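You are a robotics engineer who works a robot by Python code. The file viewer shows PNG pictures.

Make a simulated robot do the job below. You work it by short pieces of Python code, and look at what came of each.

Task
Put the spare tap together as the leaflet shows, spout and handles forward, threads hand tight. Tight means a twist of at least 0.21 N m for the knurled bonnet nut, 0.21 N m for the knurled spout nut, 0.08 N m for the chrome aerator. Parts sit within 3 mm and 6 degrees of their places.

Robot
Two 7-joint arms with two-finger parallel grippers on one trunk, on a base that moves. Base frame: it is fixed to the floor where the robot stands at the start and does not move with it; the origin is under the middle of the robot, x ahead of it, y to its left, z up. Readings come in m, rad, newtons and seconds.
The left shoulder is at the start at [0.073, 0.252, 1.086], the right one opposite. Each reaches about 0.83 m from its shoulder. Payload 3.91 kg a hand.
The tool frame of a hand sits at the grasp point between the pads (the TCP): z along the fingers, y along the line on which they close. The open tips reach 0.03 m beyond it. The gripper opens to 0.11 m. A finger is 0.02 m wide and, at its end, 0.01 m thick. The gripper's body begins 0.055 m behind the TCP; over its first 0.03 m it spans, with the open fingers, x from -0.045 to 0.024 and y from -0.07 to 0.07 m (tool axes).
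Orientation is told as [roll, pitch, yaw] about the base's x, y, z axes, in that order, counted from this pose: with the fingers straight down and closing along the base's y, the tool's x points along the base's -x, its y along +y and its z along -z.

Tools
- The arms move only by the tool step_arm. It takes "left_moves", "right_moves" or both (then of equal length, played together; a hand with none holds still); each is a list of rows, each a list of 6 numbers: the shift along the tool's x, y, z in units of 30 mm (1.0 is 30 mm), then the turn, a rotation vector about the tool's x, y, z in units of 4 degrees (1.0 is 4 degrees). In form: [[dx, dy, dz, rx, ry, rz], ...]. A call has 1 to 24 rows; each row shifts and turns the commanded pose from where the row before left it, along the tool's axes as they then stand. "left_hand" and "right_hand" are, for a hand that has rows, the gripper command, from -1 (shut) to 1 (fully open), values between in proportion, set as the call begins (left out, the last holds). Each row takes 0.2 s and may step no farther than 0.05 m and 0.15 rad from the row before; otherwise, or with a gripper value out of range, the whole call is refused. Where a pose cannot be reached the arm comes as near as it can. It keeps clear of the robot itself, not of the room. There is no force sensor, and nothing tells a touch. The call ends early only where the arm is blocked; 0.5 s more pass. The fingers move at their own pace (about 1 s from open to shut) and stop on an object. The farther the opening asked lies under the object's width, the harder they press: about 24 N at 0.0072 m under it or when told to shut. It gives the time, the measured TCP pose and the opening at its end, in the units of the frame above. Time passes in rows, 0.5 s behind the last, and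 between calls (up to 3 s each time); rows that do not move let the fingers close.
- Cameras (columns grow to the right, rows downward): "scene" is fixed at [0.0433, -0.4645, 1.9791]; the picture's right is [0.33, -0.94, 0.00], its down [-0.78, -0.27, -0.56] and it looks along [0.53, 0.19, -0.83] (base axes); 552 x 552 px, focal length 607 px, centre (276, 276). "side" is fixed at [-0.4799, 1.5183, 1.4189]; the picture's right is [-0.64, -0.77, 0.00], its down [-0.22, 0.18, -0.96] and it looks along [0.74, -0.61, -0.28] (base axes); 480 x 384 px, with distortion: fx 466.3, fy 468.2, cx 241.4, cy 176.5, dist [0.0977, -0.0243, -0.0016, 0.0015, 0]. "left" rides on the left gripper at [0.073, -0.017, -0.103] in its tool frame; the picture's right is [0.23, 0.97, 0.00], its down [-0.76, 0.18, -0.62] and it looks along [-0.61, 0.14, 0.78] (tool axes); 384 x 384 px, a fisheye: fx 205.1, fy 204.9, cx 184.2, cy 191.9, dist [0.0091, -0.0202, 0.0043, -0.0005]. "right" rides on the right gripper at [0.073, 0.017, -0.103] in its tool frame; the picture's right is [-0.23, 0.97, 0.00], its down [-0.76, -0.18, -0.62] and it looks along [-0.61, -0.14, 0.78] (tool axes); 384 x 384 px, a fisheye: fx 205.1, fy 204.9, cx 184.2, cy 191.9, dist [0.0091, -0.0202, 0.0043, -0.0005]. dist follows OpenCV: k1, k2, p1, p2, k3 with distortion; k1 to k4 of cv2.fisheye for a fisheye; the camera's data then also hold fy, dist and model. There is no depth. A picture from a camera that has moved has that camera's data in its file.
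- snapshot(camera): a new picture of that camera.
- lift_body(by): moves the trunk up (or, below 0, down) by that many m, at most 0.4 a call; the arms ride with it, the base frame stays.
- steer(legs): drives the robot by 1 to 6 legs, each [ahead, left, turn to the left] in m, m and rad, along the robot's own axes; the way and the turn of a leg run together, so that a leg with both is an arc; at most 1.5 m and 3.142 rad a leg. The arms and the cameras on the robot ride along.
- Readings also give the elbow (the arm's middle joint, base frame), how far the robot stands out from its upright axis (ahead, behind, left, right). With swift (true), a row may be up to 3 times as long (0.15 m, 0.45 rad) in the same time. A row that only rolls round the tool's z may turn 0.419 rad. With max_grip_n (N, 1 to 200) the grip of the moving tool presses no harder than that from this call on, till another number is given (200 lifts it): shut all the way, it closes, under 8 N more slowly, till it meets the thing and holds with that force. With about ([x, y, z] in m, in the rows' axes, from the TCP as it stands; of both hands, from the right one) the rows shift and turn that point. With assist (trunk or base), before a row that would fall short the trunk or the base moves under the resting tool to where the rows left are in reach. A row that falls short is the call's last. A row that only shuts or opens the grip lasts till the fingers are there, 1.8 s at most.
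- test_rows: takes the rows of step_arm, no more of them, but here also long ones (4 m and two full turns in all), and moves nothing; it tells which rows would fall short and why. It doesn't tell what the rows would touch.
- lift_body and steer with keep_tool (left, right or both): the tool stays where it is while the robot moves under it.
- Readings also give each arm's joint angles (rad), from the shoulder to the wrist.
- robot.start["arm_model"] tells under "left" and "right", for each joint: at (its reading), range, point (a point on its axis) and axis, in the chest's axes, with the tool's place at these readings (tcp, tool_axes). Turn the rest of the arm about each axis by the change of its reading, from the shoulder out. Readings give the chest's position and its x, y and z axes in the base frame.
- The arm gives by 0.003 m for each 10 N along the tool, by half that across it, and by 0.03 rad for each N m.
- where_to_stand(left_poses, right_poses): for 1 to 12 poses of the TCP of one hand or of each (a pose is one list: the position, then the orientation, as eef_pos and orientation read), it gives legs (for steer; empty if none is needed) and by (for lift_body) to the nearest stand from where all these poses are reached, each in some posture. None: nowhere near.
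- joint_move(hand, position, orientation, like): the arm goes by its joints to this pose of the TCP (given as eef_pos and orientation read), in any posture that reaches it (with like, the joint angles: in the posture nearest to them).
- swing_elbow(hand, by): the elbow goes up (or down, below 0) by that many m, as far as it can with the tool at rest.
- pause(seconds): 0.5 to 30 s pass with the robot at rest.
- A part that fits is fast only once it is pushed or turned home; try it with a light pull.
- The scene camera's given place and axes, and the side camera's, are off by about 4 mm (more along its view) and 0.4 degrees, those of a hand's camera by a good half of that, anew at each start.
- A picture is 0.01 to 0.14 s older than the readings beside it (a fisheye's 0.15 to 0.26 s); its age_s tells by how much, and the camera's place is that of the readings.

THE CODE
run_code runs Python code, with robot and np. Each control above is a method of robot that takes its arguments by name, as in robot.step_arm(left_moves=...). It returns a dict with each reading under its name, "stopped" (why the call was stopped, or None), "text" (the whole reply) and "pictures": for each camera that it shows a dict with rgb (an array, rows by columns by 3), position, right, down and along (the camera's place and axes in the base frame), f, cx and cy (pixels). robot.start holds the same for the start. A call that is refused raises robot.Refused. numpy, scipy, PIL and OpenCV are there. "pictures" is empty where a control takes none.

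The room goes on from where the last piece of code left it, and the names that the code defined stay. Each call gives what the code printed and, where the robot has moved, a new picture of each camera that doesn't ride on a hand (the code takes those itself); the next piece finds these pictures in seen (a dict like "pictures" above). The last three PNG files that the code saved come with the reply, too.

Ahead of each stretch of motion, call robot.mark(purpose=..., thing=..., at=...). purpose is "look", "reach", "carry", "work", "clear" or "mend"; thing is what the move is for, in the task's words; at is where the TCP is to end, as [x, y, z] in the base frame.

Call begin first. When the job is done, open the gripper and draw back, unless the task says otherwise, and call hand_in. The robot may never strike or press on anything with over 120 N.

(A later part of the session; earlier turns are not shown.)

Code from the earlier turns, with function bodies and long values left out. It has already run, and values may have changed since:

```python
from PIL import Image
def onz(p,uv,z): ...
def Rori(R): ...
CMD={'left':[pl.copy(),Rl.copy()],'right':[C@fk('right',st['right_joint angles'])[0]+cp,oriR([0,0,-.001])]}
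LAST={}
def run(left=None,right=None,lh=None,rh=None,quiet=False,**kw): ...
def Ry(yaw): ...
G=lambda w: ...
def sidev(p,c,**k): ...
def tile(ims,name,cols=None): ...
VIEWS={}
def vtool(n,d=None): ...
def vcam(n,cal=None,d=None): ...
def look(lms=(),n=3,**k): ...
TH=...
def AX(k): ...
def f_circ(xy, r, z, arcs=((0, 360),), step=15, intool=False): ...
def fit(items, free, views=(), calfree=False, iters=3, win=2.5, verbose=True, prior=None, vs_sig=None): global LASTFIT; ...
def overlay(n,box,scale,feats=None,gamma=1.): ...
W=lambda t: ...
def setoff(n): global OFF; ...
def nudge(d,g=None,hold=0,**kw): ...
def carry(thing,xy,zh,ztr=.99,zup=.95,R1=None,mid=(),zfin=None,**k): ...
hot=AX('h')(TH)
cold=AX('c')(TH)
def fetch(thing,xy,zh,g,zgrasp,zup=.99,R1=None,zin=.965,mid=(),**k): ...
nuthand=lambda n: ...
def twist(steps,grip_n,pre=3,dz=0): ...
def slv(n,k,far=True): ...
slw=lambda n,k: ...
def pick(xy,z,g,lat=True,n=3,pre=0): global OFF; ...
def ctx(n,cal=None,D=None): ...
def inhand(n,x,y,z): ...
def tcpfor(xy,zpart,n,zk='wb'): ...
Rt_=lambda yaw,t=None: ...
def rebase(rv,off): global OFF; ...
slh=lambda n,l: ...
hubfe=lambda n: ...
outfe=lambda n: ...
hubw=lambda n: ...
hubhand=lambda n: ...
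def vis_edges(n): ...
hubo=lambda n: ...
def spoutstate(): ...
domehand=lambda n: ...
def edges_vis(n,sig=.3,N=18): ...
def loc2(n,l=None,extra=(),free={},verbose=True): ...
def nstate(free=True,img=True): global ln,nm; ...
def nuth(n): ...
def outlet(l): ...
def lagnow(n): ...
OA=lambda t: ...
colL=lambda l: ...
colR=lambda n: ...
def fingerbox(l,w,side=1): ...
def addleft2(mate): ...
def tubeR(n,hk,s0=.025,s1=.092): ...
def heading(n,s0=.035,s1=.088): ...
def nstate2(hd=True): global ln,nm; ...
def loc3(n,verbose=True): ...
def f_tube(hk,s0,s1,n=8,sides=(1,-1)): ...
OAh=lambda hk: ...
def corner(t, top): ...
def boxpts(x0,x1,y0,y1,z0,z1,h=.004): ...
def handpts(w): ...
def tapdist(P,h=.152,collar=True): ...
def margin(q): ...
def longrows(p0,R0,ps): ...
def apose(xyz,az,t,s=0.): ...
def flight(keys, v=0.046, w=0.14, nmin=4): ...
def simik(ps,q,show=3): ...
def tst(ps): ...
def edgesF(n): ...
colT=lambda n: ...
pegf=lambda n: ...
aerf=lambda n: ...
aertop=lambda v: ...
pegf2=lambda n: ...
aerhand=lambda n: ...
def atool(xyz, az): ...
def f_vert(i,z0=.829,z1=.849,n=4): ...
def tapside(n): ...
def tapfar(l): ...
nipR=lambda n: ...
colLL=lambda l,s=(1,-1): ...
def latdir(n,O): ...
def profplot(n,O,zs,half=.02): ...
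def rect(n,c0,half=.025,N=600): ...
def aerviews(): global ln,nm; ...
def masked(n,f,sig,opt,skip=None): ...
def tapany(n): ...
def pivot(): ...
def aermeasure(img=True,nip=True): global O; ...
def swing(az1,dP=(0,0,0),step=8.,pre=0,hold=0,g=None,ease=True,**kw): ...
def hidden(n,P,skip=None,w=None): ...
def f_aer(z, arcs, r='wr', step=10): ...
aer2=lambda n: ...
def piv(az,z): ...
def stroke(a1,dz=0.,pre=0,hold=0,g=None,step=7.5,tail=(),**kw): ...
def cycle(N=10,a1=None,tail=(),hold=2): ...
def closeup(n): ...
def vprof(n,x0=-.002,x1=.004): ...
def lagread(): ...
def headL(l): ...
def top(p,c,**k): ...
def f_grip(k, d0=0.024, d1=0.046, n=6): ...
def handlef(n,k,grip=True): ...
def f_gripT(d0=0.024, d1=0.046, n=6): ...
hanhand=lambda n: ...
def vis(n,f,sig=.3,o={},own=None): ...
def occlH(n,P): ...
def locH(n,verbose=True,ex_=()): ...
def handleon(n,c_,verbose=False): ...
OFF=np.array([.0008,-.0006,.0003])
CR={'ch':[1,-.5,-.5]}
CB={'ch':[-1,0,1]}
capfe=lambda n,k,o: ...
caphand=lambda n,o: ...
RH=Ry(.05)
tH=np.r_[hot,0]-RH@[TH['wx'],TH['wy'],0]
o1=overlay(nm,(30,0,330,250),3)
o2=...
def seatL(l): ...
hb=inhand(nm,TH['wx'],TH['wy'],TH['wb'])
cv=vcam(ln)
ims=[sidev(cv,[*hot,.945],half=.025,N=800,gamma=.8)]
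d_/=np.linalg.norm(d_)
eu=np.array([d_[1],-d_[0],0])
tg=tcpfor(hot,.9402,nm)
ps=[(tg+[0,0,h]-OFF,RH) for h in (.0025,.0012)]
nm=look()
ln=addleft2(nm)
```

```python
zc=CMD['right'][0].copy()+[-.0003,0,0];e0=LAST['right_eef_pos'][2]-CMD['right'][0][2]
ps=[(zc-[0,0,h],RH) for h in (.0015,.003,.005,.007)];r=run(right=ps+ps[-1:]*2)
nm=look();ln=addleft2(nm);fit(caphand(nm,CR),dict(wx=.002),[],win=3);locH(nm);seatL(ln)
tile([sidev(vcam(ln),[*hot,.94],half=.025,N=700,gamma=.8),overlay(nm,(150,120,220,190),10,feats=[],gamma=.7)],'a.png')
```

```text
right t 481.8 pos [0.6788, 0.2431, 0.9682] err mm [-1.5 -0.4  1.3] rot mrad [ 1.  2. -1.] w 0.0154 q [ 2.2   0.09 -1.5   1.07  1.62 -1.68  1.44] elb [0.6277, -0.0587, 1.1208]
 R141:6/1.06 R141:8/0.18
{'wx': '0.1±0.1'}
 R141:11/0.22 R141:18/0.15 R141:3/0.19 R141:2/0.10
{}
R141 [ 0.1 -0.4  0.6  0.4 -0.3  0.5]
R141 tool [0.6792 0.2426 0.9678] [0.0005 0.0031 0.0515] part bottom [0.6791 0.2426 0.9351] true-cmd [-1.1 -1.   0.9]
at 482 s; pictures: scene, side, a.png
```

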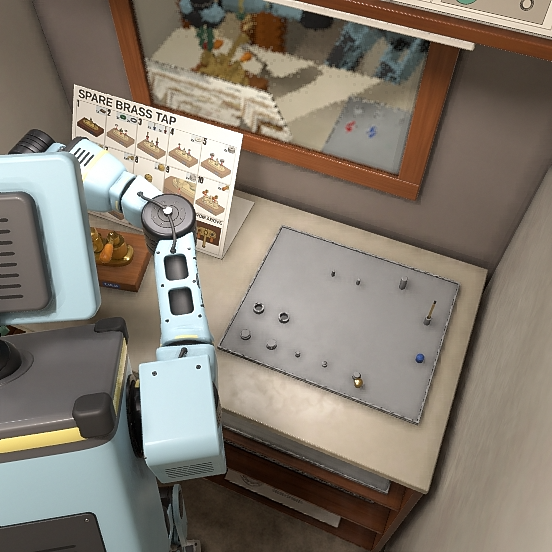

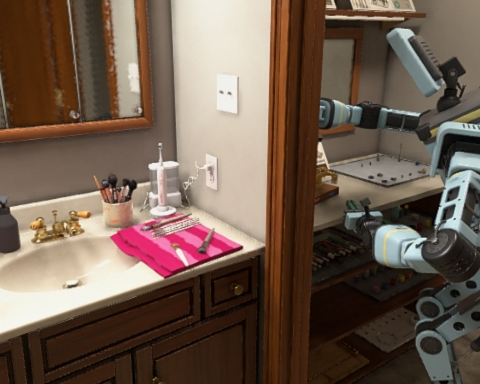

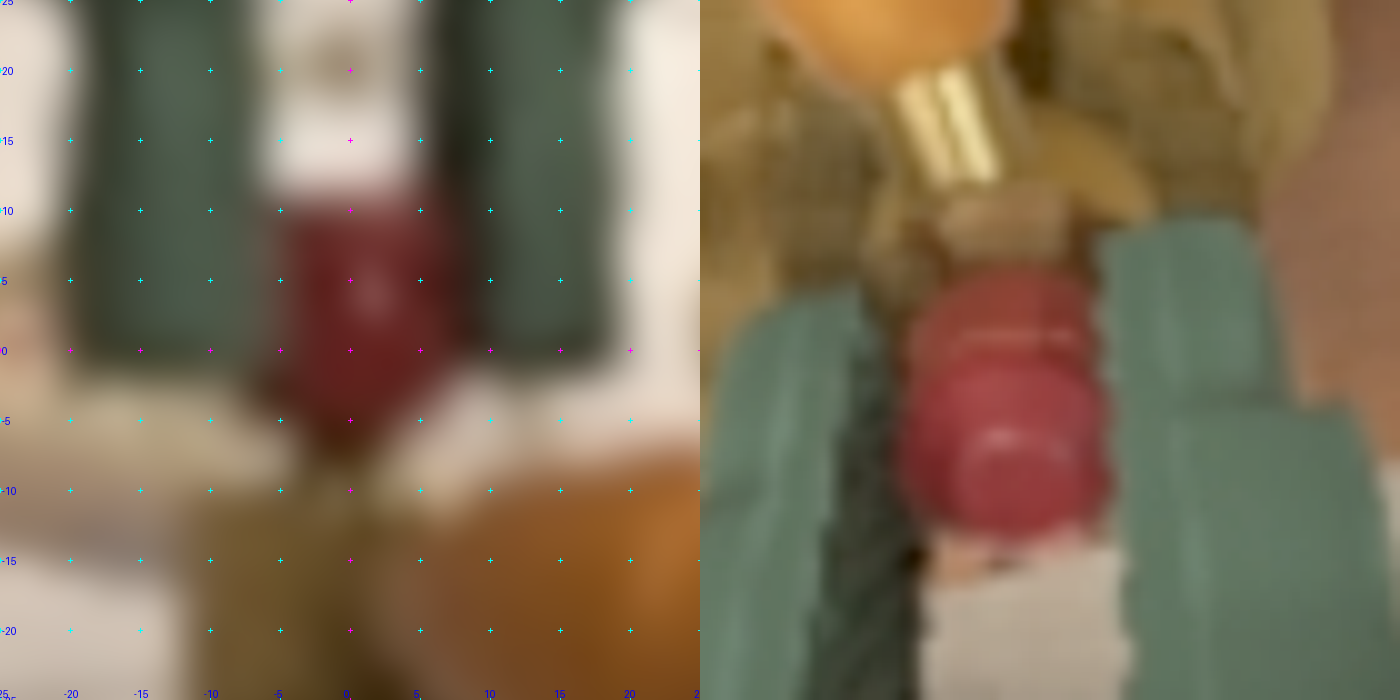

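```python
robot.mark(purpose='work',thing='red cap',at=[float(hot[0]),float(hot[1]),.963])
nb,lb=nm,ln
zc=CMD['right'][0].copy()
ps=[(zc-[0,0,h],RH) for h in (.002,.004,.006,.008,.009)];r=run(right=ps+ps[-1:]*2)
nm=look();ln=addleft2(nm);fit(caphand(nm,CR),dict(wx=.002),[],win=3);locH(nm);seatL(ln)
tile([sidev(vcam(ln),[*hot,.94],half=.025,N=700,gamma=.8),overlay(nm,(150,120,220,190),10,feats=[],gamma=.7)],'a.png')
```

```text
right t 483.3 pos [0.6808, 0.2434, 0.965] err mm [ 0.5 -0.1  7.1] rot mrad [3. 3. 2.] w 0.0154 q [ 2.19  0.09 -1.5   1.07  1.61 -1.68  1.44] elb [0.6268, -0.0612, 1.118]
 R142:7/1.14 R142:7/0.17
{'wx': '0.2±0.1'}
 R142:11/0.17 R142:18/0.18 R142:3/0.17
{}
R142 [-0.7 -1.1  0.6 -0.2 -0.2  0.9]
R142 tool [0.6795 0.2423 0.9649] [0.0026 0.0029 0.0529] part bottom [0.6791 0.2424 0.9322] true-cmd [-0.9 -1.2  7. ]
at 483 s; pictures: scene, side, a.png
```

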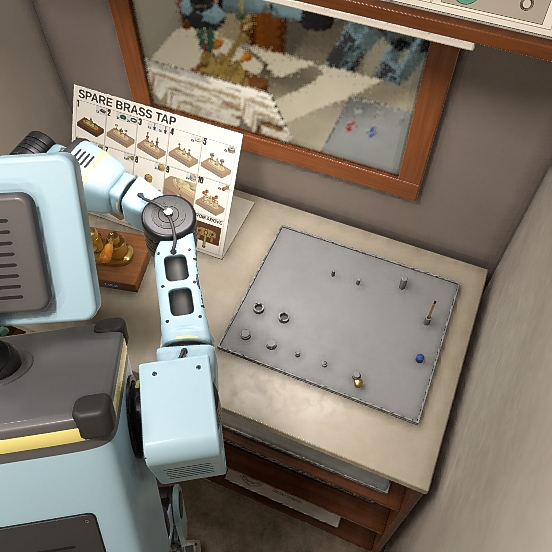

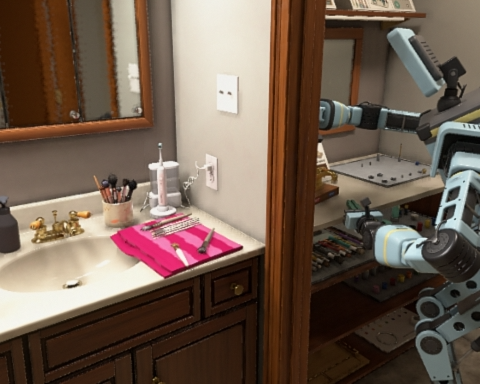

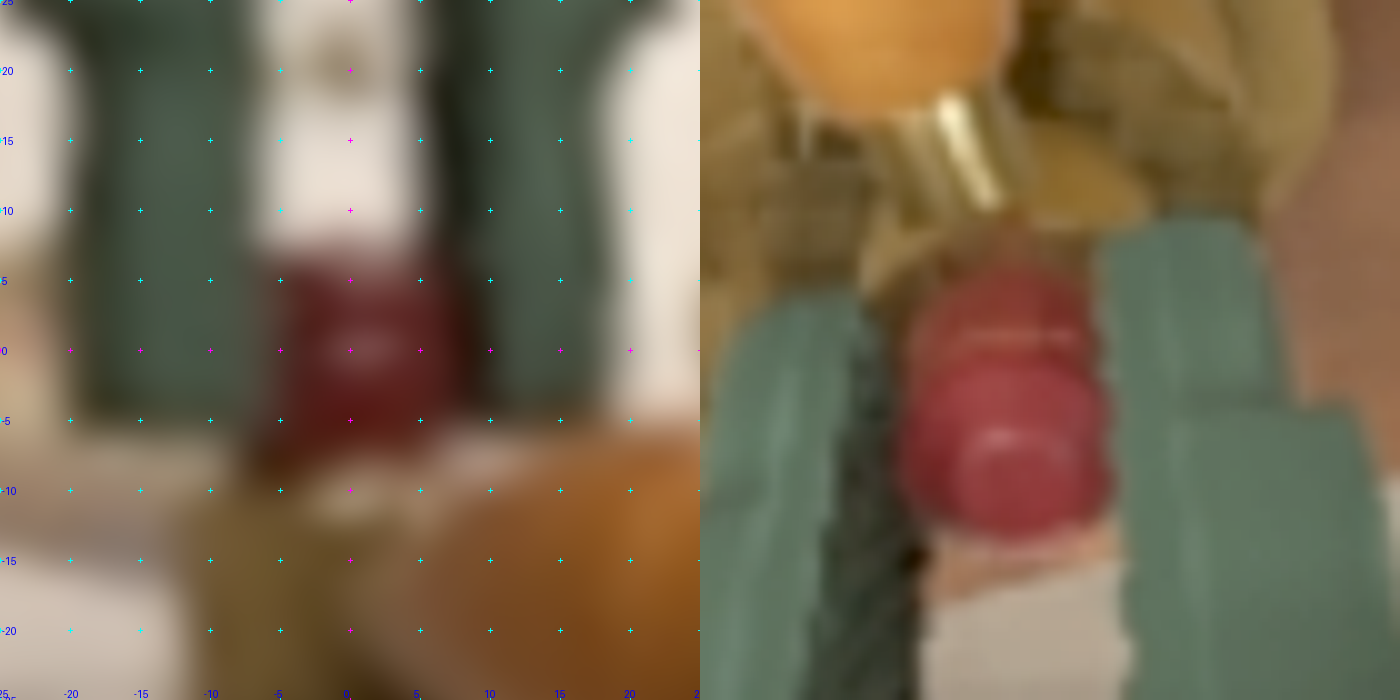

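```python
zp=CMD['right'][0].copy()
ps=[(zp+[0,0,h],RH) for h in (.005,.008)];r=run(right=ps+ps[-1:]*2)
nm=look();ln=addleft2(nm);locH(nm);seatL(ln)
tile([sidev(vcam(ln),[*hot,.94],half=.025,N=700,gamma=.8),overlay(nm,(150,120,220,190),10,feats=[],gamma=.7)],'a.png')
```

```text
right t 484.2 pos [0.6806, 0.2434, 0.9652] err mm [ 0.3 -0.1 -0.7] rot mrad [-4.  7.  2.] w 0.0154 q [ 2.19  0.08 -1.5   1.07  1.61 -1.69  1.44] elb [0.6247, -0.0556, 1.121]
 R143:11/0.13 R143:18/0.18 R143:3/0.23
{}
R143 [-1.3 -0.3  0.4 -0.1 -0.   0.4]
R143 tool [0.6792 0.2426 0.9644] [-0.0026  0.0075  0.053 ] part bottom [0.6788 0.2425 0.9317] true-cmd [-1.1 -0.9 -1.5]
at 484 s; pictures: scene, side, a.png
```

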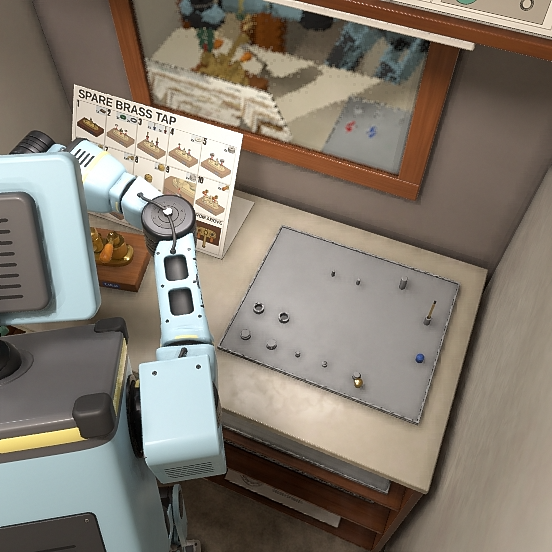

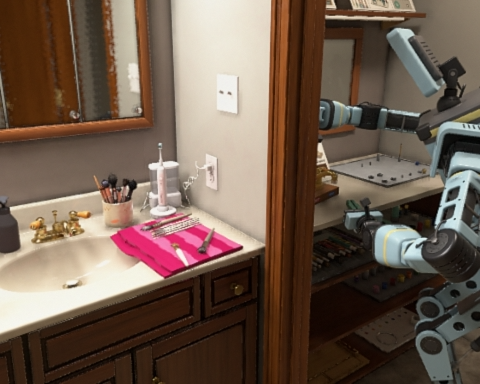

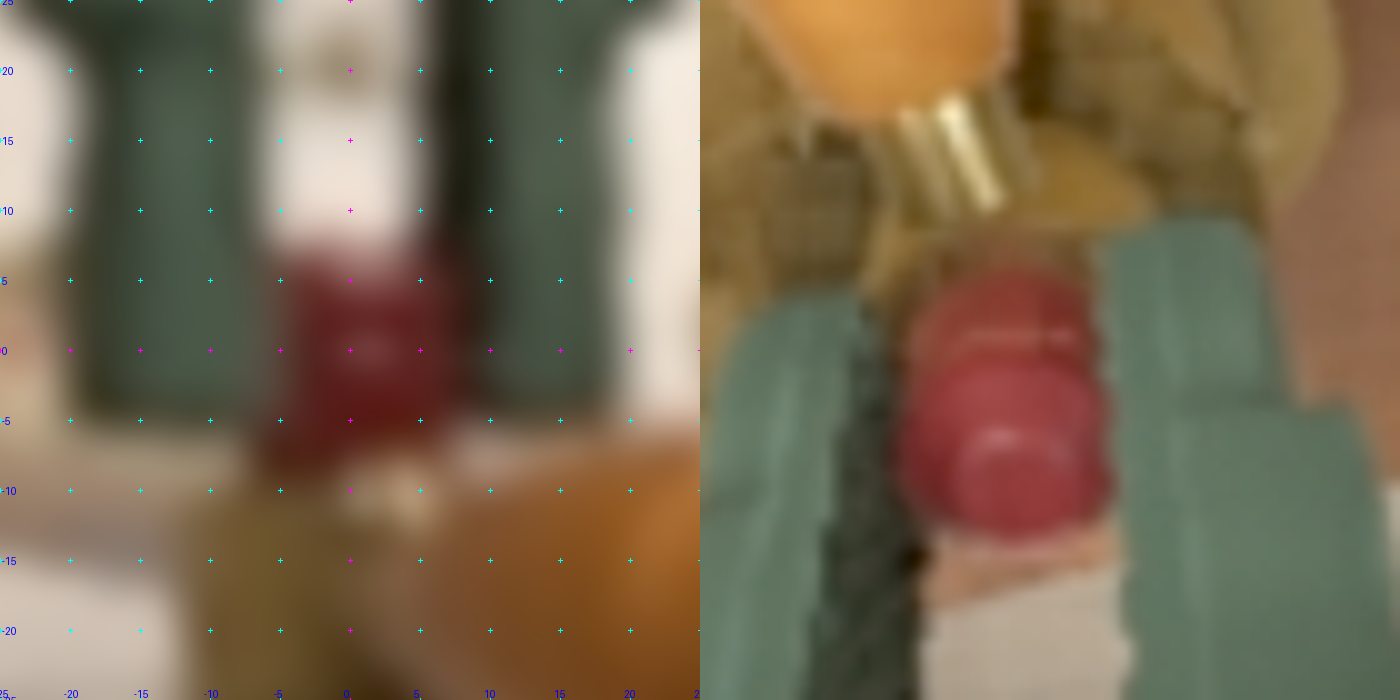

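```python
sv=vcam('s122')
for uv_ in [(486,270),(427.5,492),(459,283),(418,422)]: print(uv_,np.round(onz(sv,uv_,.8245),4))
for n in ['R81','R82','R76','R77']: print(n,np.round(vtool(n)[0],3),np.round(Rori(vtool(n)[1]),2))
tile([Image.fromarray(VIEWS[n]['p']['rgb']).resize((960,960),Image.BICUBIC) for n in ('R81','R76')],'a.png')
```

```text
(486, 270) [ 0.9563 -0.6597  0.8245]
(427.5, 492) [ 0.4167 -0.6317  0.8245]
(459, 283) [ 0.8996 -0.6069  0.8245]
(418, 422) [ 0.5438 -0.5871  0.8245]
R81 [ 0.634 -0.554  0.889] [-0.  0.  0.]
R82 [ 0.633 -0.552  0.861] [-0.    0.   -0.01]
R76 [ 0.84  -0.488  0.912] [-0.   -0.   -0.06]
R77 [ 0.842 -0.488  0.87 ] [-0.   -0.   -0.06]
at 484 s; pictures: a.png
```

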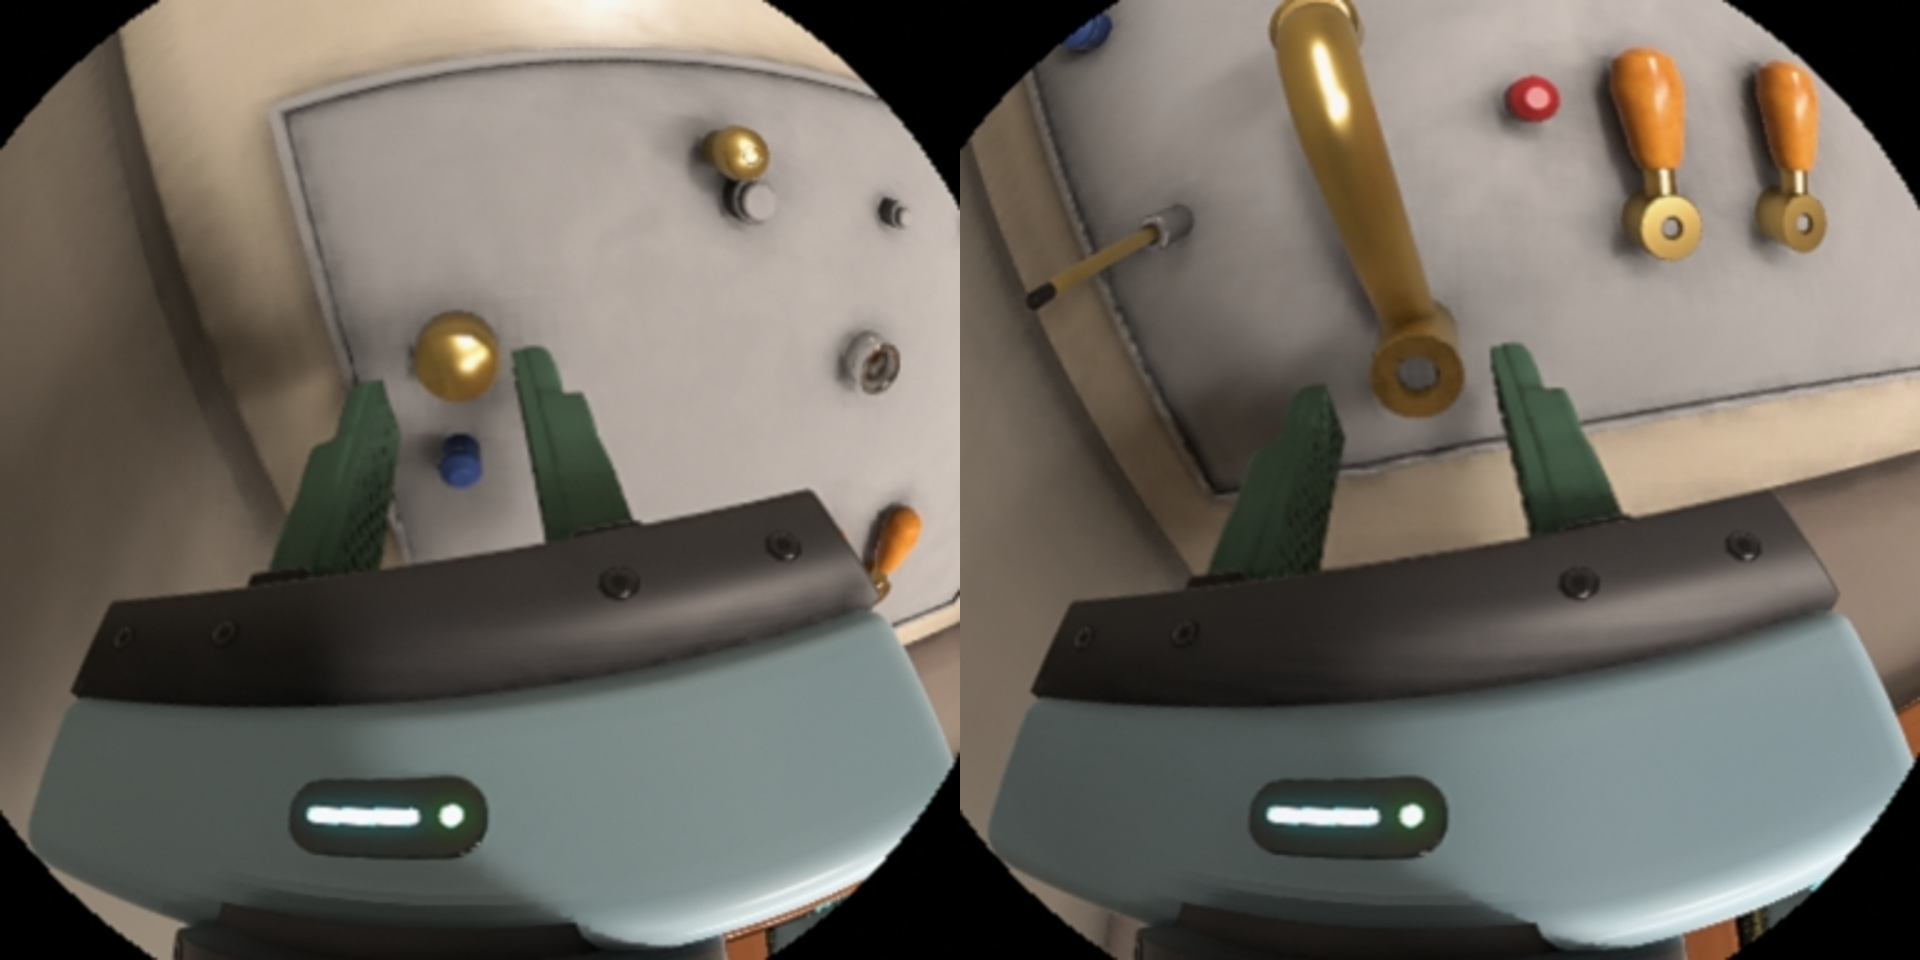

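```python
TH.update(Fx=.677,Fy=-.562)
for w in (4,2.5): fit(capfe('R81','F',CB)+capfe('R82','F',CB),dict(Fx=.003,Fy=.003),[],win=w,verbose=w<3)
OFF=np.array([-.0011,-.001,.0005]);OFFM=np.array([0,-.0015,.0005])
Fc=np.array([TH['Fx'],TH['Fy']])
r=fetch('blue cap',Fc+[0,.002],.891,G(.026),.8605,zup=1.01,R1=Ry(-.05),zin=.96,mid=[[.72,-.17,1.0]],hold=2,rspan=(.15,.85))
nm=look();ln=addleft2(nm)
for w in (5,2.5): fit(capfe(nm,'F',CB),dict(Fx=.003,Fy=.003),[],win=w,verbose=w<3)
tile([overlay(nm,(0,0,300,250),3),Image.fromarray(VIEWS[ln]['p']['rgb']).crop((110,55,206,135)).resize((900,750),Image.LANCZOS)],'a.png')
```

```text
R81:0/0.00 R81:5/0.12 R82:0/0.00 R82:4/0.45
{'Fx': '674.9±0.1', 'Fy': '-561.8±0.2'}
right t 489.7 pos [0.6728, -0.5595, 0.9015] err mm [-2.1 -1.2  0.8] rot mrad [-2.  2.  1.] w 0.0256 q [ 2.07  2.07 -1.53  1.65  1.59 -1.57  0.12] elb [0.3654, -0.5515, 1.092]
right t 490.3 pos [0.6743, -0.5585, 0.8914] err mm [-0.6 -0.2  0.9] rot mrad [-2.  2.  1.] w 0.0256 q [ 2.07  2.07 -1.56  1.64  1.59 -1.54  0.12] elb [0.3642, -0.5521, 1.0887]
 R144:0/0.00 R144:0/0.00
{'Fx': '675.2±3.0', 'Fy': '-559.6±3.0'}
at 490 s; pictures: scene, side, a.png
```

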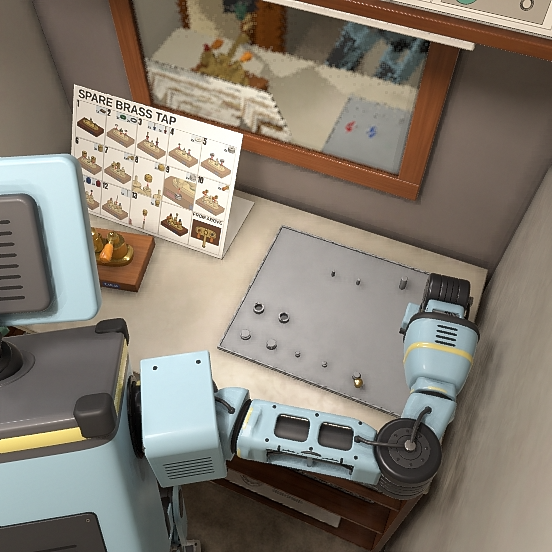

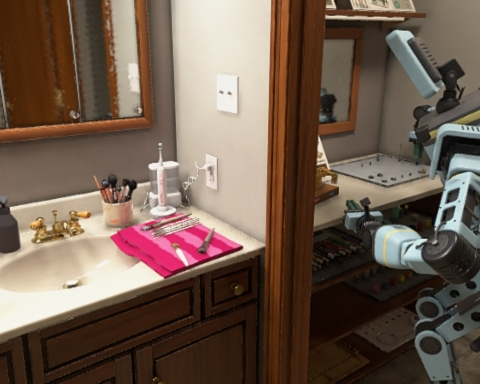

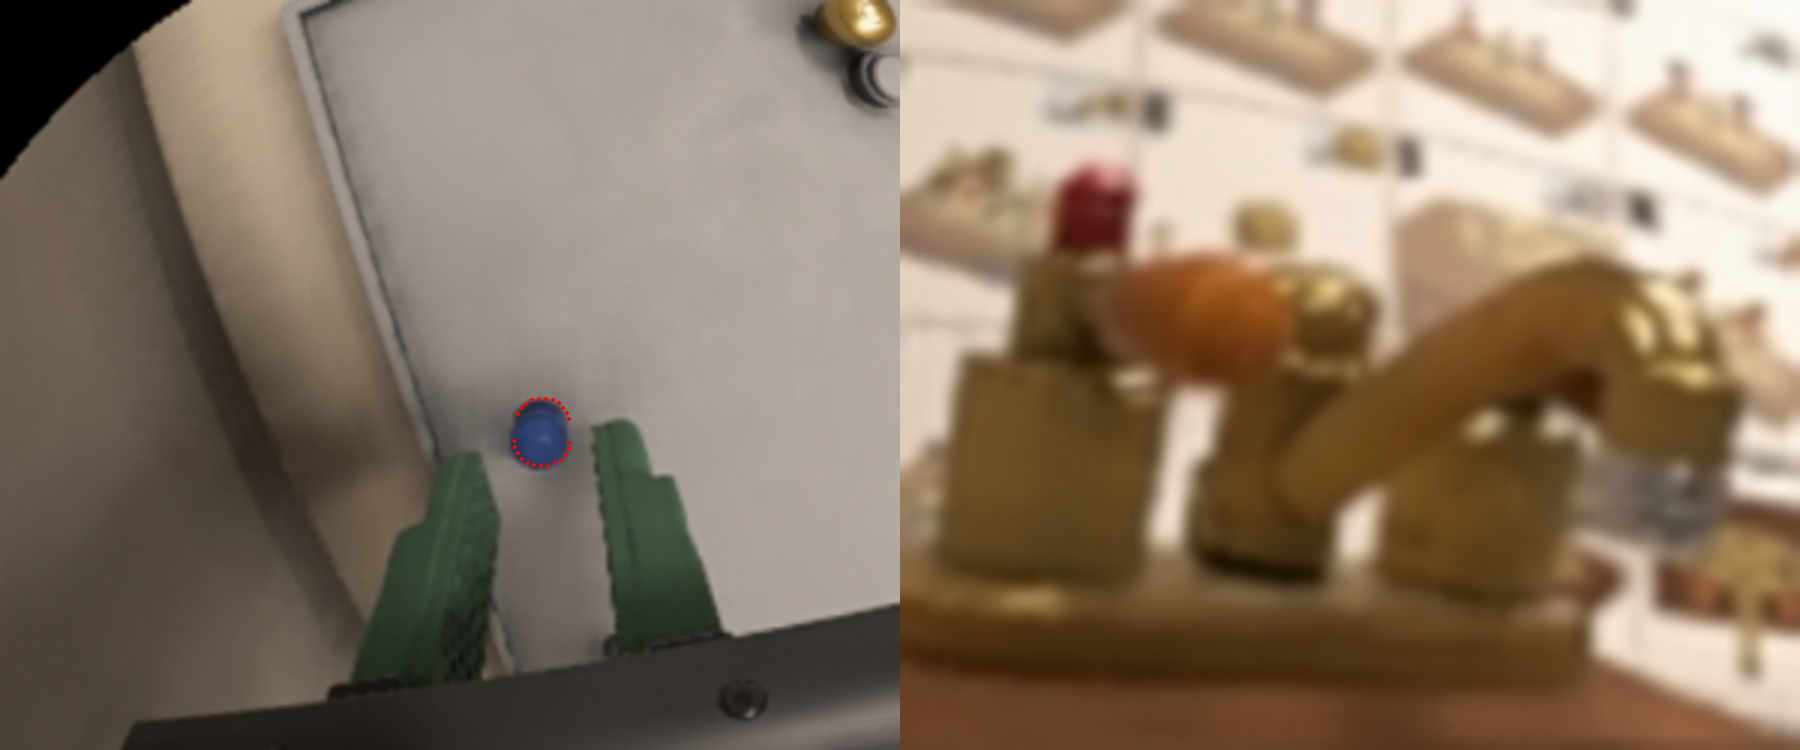

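```python
CB={'ch':[-1,0,1],'nogreen':False}
for w in (4,2.5): fit(capfe(nm,'F',CB),dict(Fx=.003,Fy=.003),[],win=w,verbose=w<3)
o0=overlay(nm,(110,80,260,205),6);nF=nm
assert abs(TH['Fx']-.675)<.004 and abs(TH['Fy']+.56)<.004
r=pick([TH['Fx'],TH['Fy']],.8605,None,n=3)
nm=look()
for w in (4,2.5): fit(capfe(nm,'F',CB),dict(Fx=.003,Fy=.003),[],win=w,verbose=w<3)
tp,tR=vtool(nm);print(tp,'cap in tool',tR.T@(np.r_[TH['Fx'],TH['Fy'],.8275]-tp))
tile([o0,overlay(nm,(110,80,260,205),6)],'a.png')
```

```text
R144:13/0.21 R144:11/0.15
{'Fx': '675.6±0.1', 'Fy': '-560.5±0.1'}
right t 491.6 pos [0.6756, -0.5618, 0.8604] err mm [-0.4 -1.5  0.5] rot mrad [-2.  0.  1.] w 0.0256 q [ 2.07  2.06 -1.64  1.63  1.58 -1.46  0.12] elb [0.3704, -0.5515, 1.0824]
 R145:13/0.23 R145:11/0.18
{'Fx': '674.7±0.1', 'Fy': '-561.7±0.1'}
[ 0.6751 -0.5613  0.8597] cap in tool [ 0.0004 -0.0004  0.0322]
at 492 s; pictures: scene, side, a.png
```

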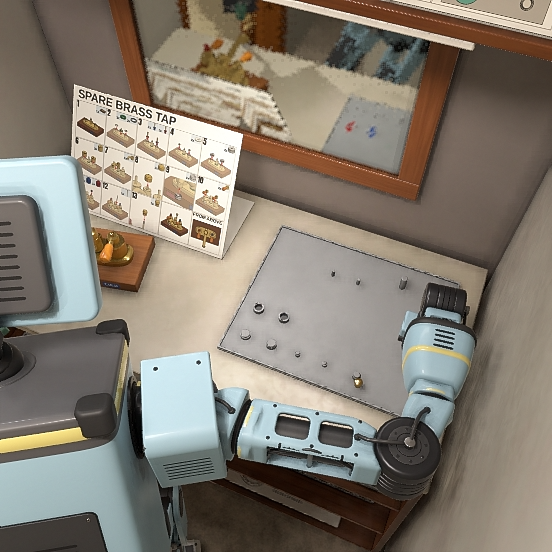

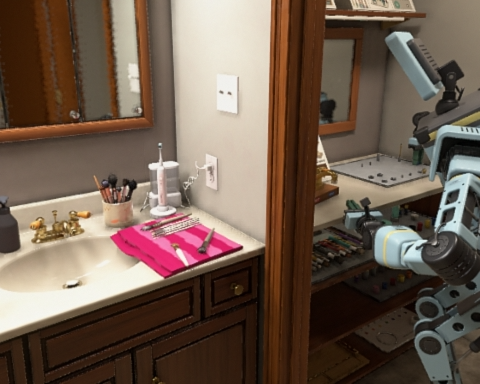

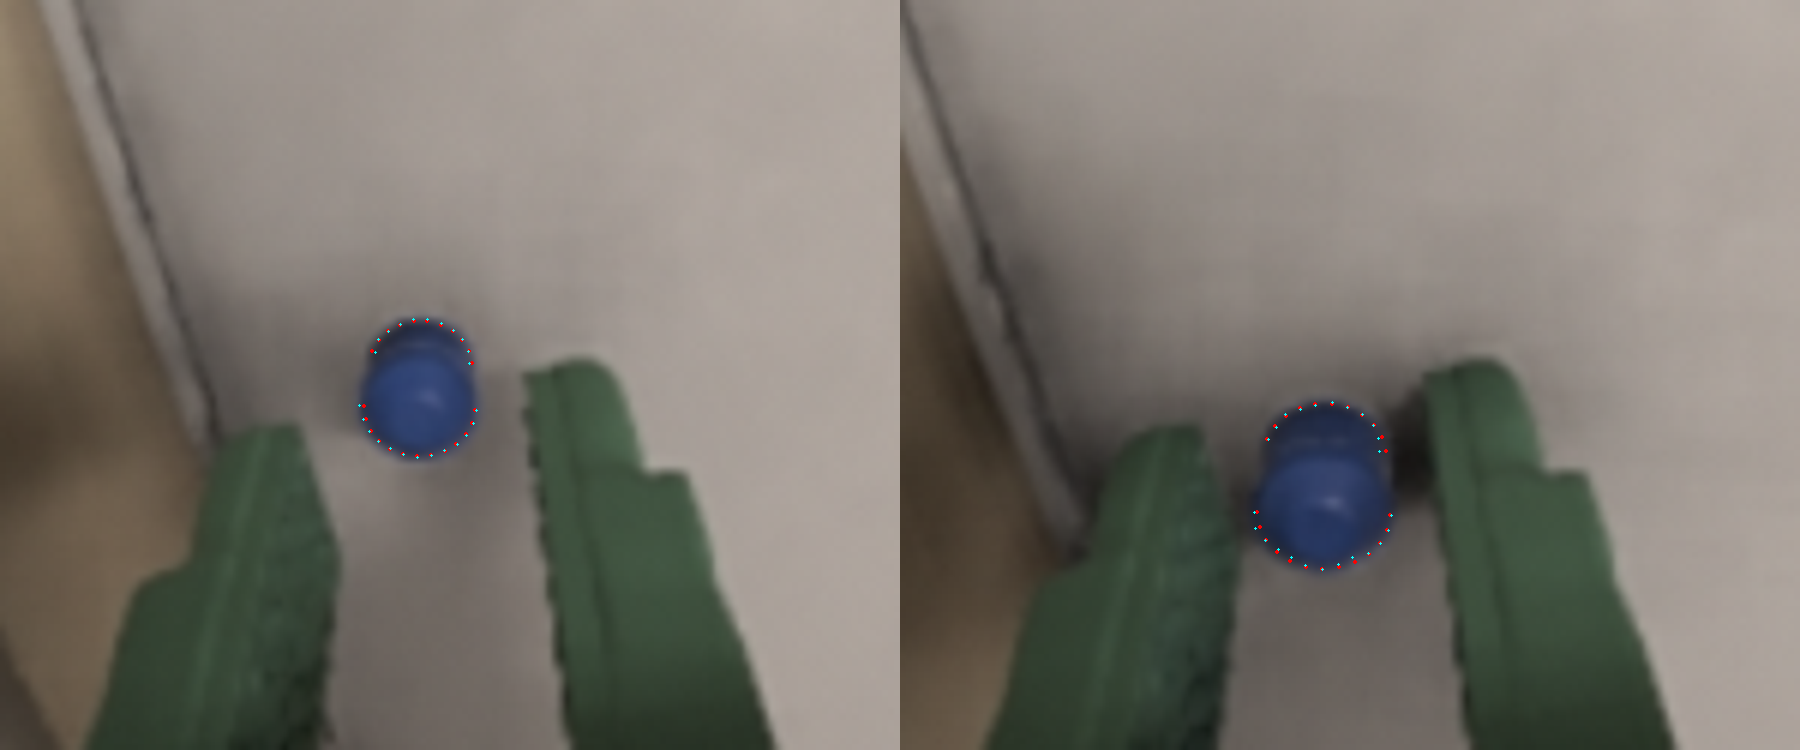

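```python
r=nudge([0,0,0],g=-1,hold=1,max_grip_n=24)
nm=look();nGF=nm
tp,tR=vtool(nm);TH.update(wx=.0004,wy=0,wr=.0075,wb=tp[2]-.8275);TH['wt']=TH['wb']-.0138;TH['wb2']=TH['wb']-.0008
caphandB=lambda n,o:[(n,f_circ(W,'wr','wt',[(135,225)],intool=True),.25,o),(n,f_circ(W,'wr','wb2',[(-45,45)],intool=True),.25,o)]
fit(caphandB(nm,CB),dict(wx=.002),[],win=3);o0=overlay(nm,(140,120,230,195),10)
assert .0145<r['right_width']<.0162 and abs(TH['wx'])<.002
RH=Ry(.05)
tH=np.r_[cold,0]-RH@[TH['wx'],TH['wy'],0]
OFFT=np.array([-.0008,-.0012,.0003])
r=carry('blue cap',tH[:2],.9402+TH['wb']+.0035,ztr=1.005,zup=.96,R1=RH,mid=[[.72,-.2,1.005]],zfin=.9645,hold=3,rspan=(.15,.85))
nm=look();ln=addleft2(nm)
fit(caphandB(nm,CB),dict(wx=.002),[],win=3)
locH(nm);seatL(ln)
o1=overlay(nm,(60,0,360,250),3);o2=overlay(nm,(140,110,230,185),10,feats=[f_circ(AX('c'),.012,.9302),f_circ(AX('c'),'ur',.9108)],gamma=.7)
tile([o0,o1,o2,sidev(vcam(ln),[*cold,.945],half=.025,N=750,gamma=.8)],'a.png',2)
```

```text
right t 492.4 pos [0.6756, -0.5618, 0.8605] err mm [-0.4 -1.5  0.6] rot mrad [-2.  0.  1.] w 0.0151 q [ 2.07  2.06 -1.64  1.63  1.58 -1.46  0.12] elb [0.3704, -0.5515, 1.0824]
 R146:7/0.31 R146:7/0.19
{'wx': '0.3±0.1'}
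right t 497.3 pos [0.6959, 0.1416, 0.9767] err mm [-0.1 -0.7  1.1] rot mrad [ 2.  1. -5.] w 0.0151 q [ 2.18  0.41 -1.46  1.46  1.63 -1.72  1.51] elb [0.6626, -0.1599, 1.1182]
 R147:7/0.38 R147:7/0.23
{'wx': '0.4±0.1'}
 R147:13/0.15 R147:2/0.07 R147:6/0.06 R147:12/0.12
{}
R147 [-0.2  0.2  0.5 -0.   0.2  2.8]
R147 tool [0.6965 0.1418 0.9767] [0.0024 0.0024 0.0495] part bottom [0.6961 0.1418 0.9445] true-cmd [ 0.5 -0.5  1.1]
at 497 s; pictures: scene, side, a.png
```

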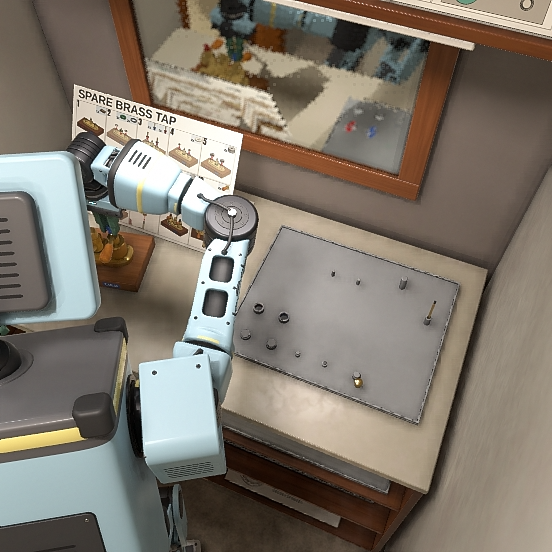

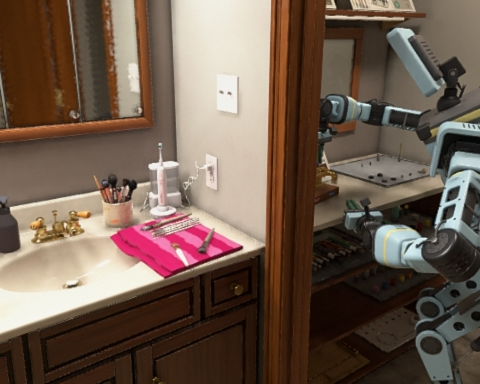

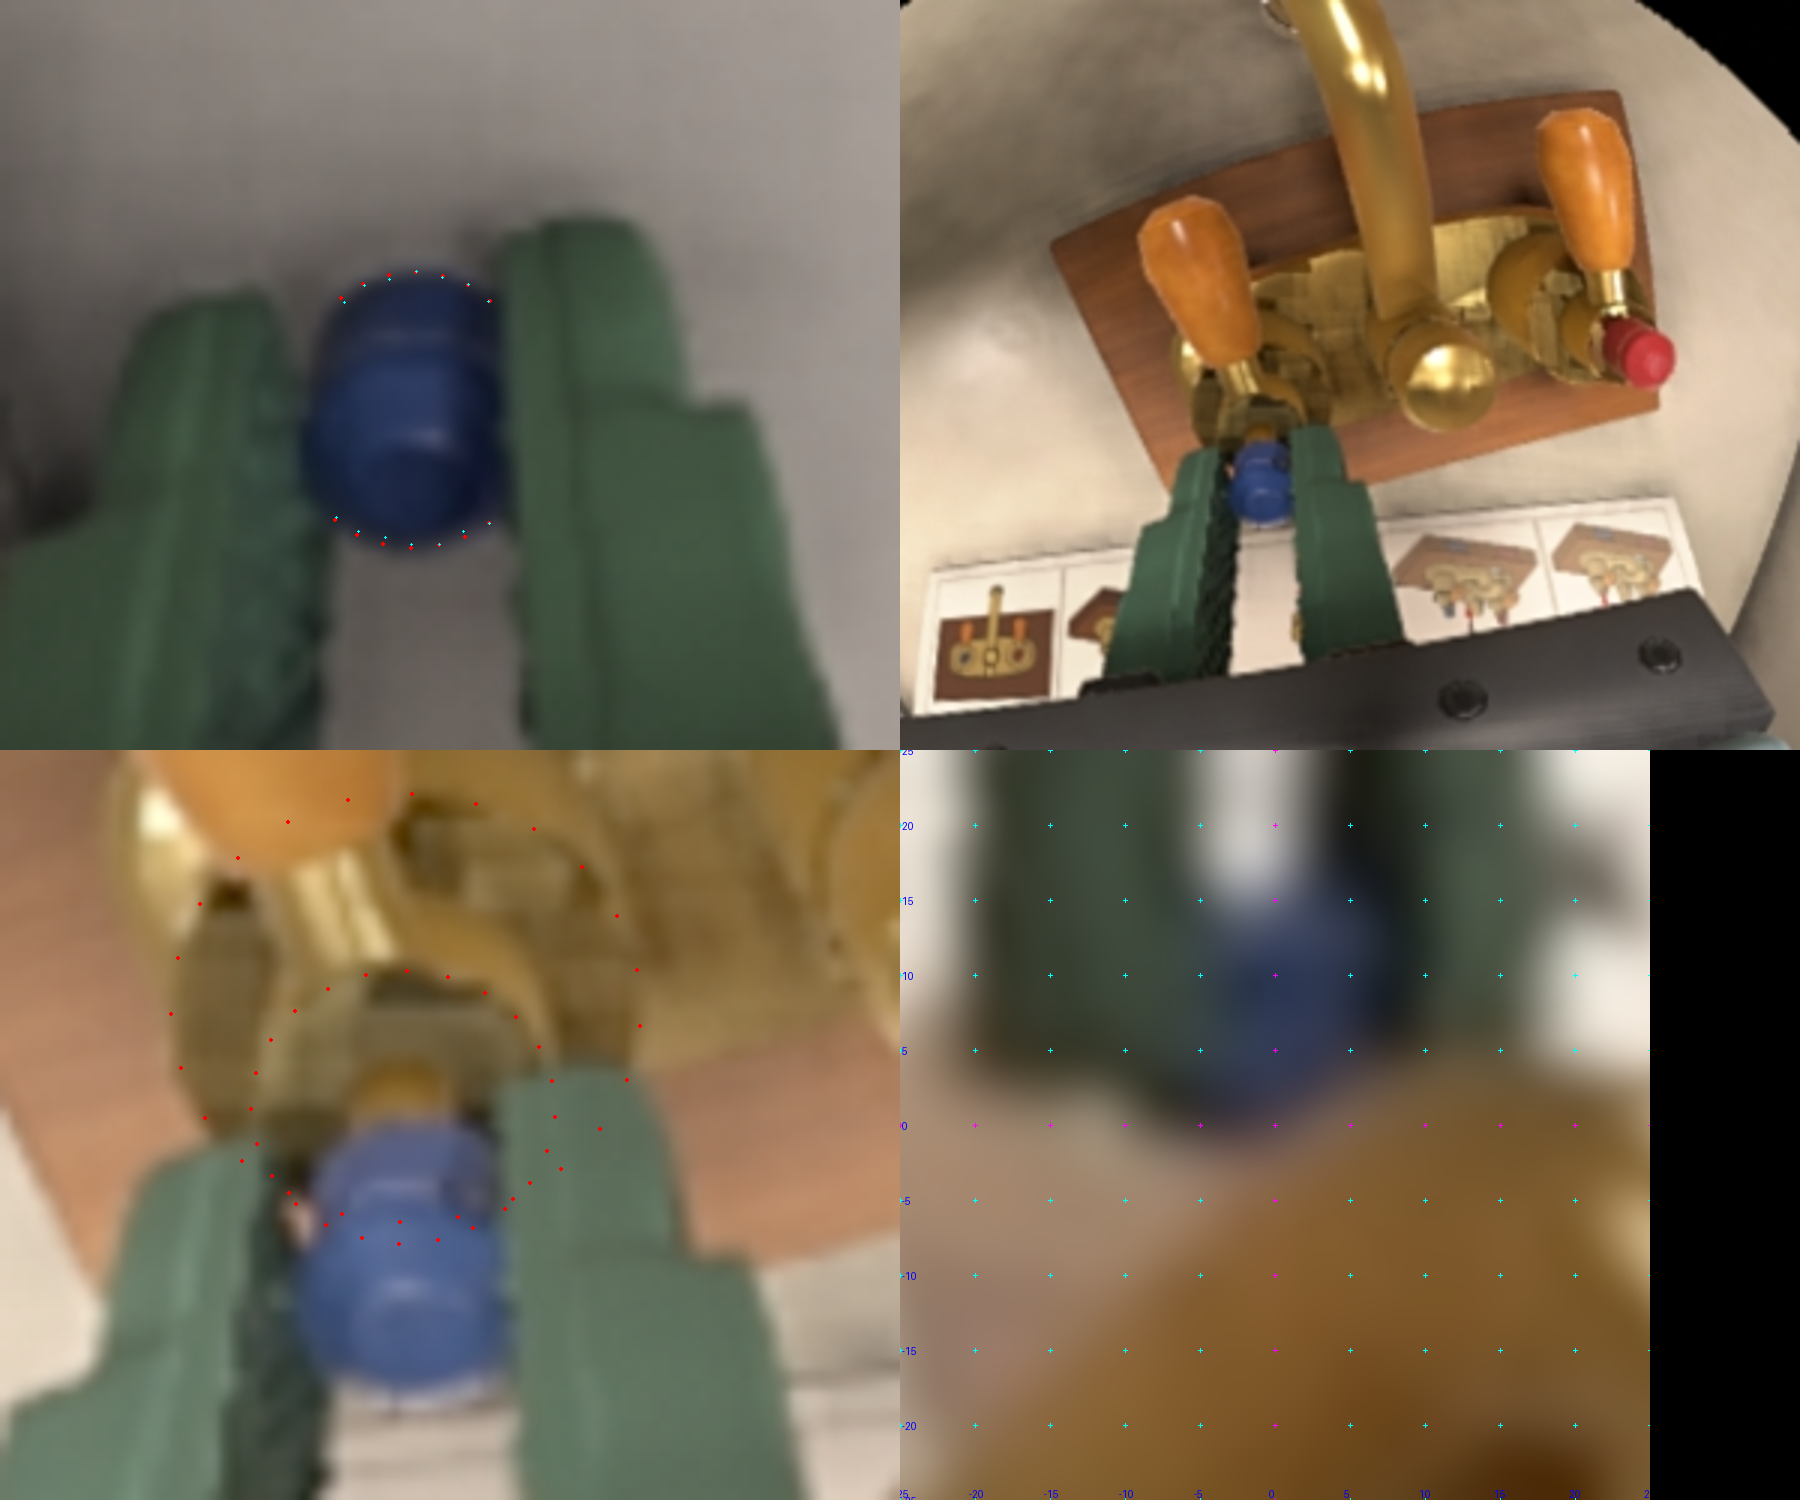

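```python
hc_=handleon(nm,cold,True);hh_=handleon(nm,hot,True);TH['ahh']=.0197;print('cold',hc_,'hot',hh_,'spout',heading(nm))
assert abs(hc_-.152)<.03
setoff(nm);e0=LAST['right_eef_pos'][2]-CMD['right'][0][2]
tg=tcpfor([.6947,.1410],.9402,nm)
ps=[(tg+[0,0,h]-OFF,RH) for h in (.0025,.001,-.0005,-.002,-.004)];r=run(right=ps+ps[-1:]*2)
nb=nm;nm=look();ln=addleft2(nm);fit(caphandB(nm,CB),dict(wx=.002),[],win=3);locH(nm);seatL(ln)
tile([sidev(vcam(ln),[*cold,.94],half=.025,N=700,gamma=.8),overlay(nm,(150,120,220,190),10,feats=[f_circ(AX('c'),.012,.9302)],gamma=.7)],'a.png')
```

```text
R147:10/0.09
{'Th': '144.9±2.1'}
 R147:12/0.35
{'Th': '128.0±3.2'}
cold 0.1449 hot 0.128 spout 0.164
right t 498.9 pos [0.6945, 0.1411, 0.9683] err mm [-0.1 -0.3  1. ] rot mrad [ 4.  6. -3.] w 0.0151 q [ 2.17  0.42 -1.46  1.48  1.62 -1.71  1.51] elb [0.6643, -0.1645, 1.1134]
 R148:7/0.41 R148:7/0.31
{'wx': '0.4±0.1'}
 R148:13/0.13 R148:2/0.14 R148:6/0.15 R148:12/0.17
{}
R148 [-0.4 -0.6  0.8  0.4  0.   1.2]
R148 tool [0.6947 0.1403 0.9686] [0.0047 0.0057 0.0491] part bottom [0.694  0.1405 0.9364] true-cmd [ 0.1 -1.1  1.3]
at 499 s; pictures: scene, side, a.png
```

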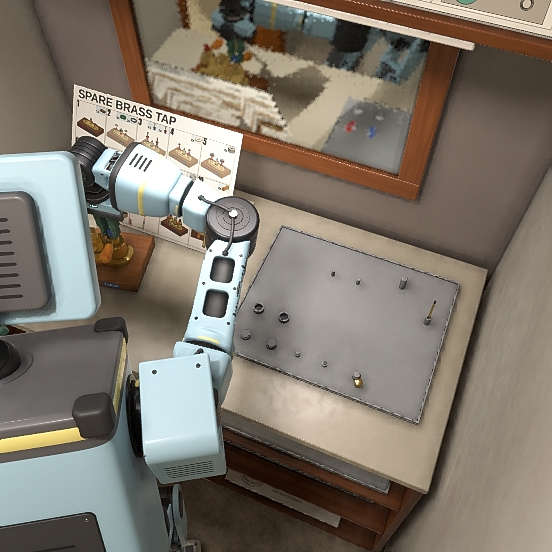

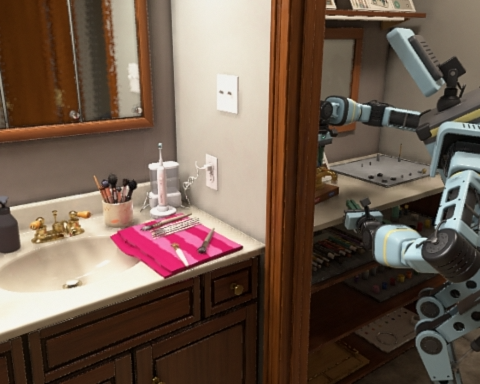

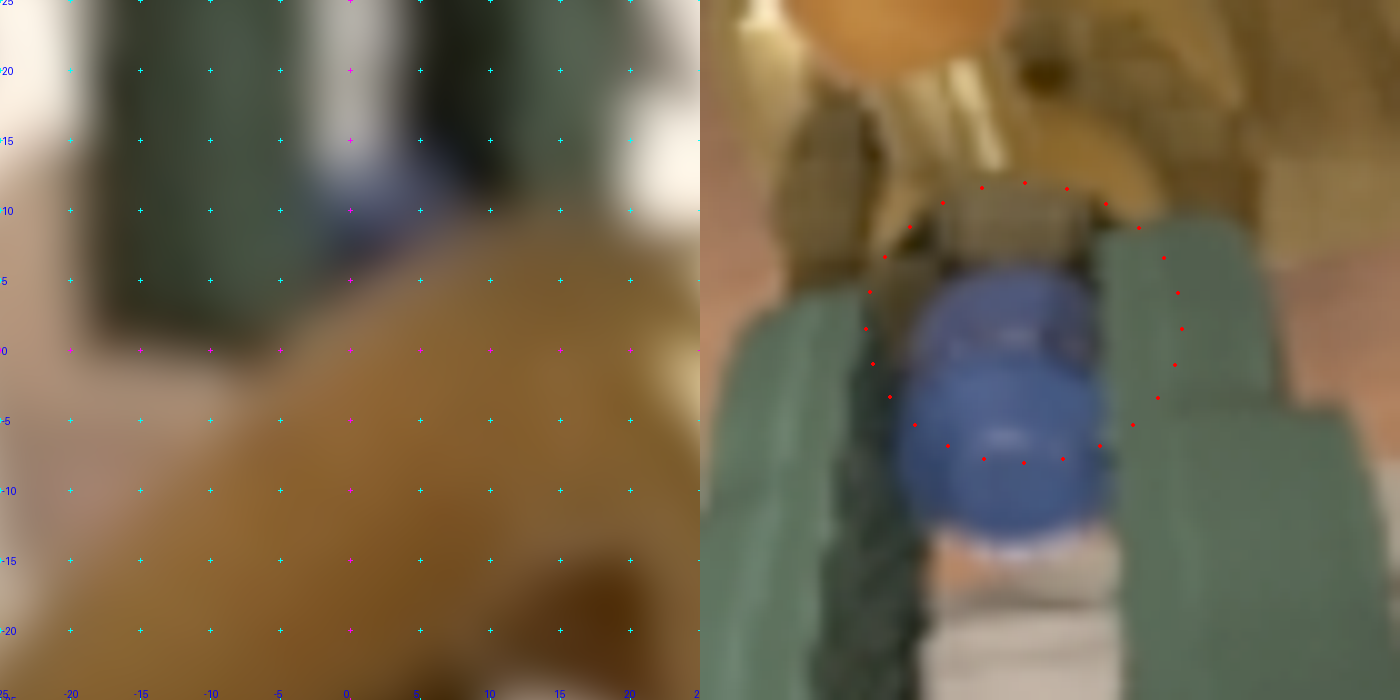

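```python
robot.mark(purpose='work',thing='blue cap',at=[float(cold[0]),float(cold[1]),.9645])
zc=CMD['right'][0].copy()+[.0003,.0002,0]
ps=[(zc-[0,0,h],RH) for h in (.002,.004,.006,.008,.010)];r=run(right=ps+ps[-1:]*2)
nm=look();locH(nm);o0=overlay(nm,(150,120,220,190),10,feats=[f_circ(AX('c'),.012,.9302)],gamma=.7)
give=r['right_eef_pos'][2]-CMD['right'][0][2]-.001;print('give',give)
zp=CMD['right'][0].copy()
ps=[(zp+[0,0,h],RH) for h in (give*.8,give+.002)];r=run(right=ps+ps[-1:]*2)
nm=look();ln=addleft2(nm);locH(nm)
tile([o0,overlay(nm,(150,120,220,190),10,feats=[f_circ(AX('c'),.012,.9302)],gamma=.7)],'a.png')
```

```text
right t 500.3 pos [0.6939, 0.141, 0.9635] err mm [-1.  -0.6  6.2] rot mrad [ 5.  0. -2.] w 0.0151 q [ 2.16  0.42 -1.46  1.48  1.61 -1.7   1.51] elb [0.6634, -0.1641, 1.1105]
 R149:13/0.22 R149:6/0.12 R149:12/0.16
{}
R149 [ 0.3 -0.2  0.7  0.5  0.2  2.3]
R149 tool [0.6942 0.1406 0.964 ] [0.0067 0.0011 0.0509] part bottom [0.6938 0.1408 0.9317] true-cmd [-0.7 -1.1  6.7]
give 0.005200164137354802
right t 501.2 pos [0.6937, 0.1412, 0.9636] err mm [-1.2 -0.4 -0.9] rot mrad [ 5.  5. -2.] w 0.0151 q [ 2.16  0.42 -1.46  1.48  1.62 -1.7   1.52] elb [0.6611, -0.1641, 1.1099]
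 R150:13/0.22 R150:6/0.11 R150:12/0.15
{}
R150 [ 0.6 -0.5  1.3 -0.2 -0.1  2.5]
R150 tool [0.6942 0.1409 0.9642] [0.0046 0.0061 0.0506] part bottom [0.6936 0.141  0.932 ] true-cmd [-0.7 -0.8 -0.3]
at 501 s; pictures: scene, side, a.png
```

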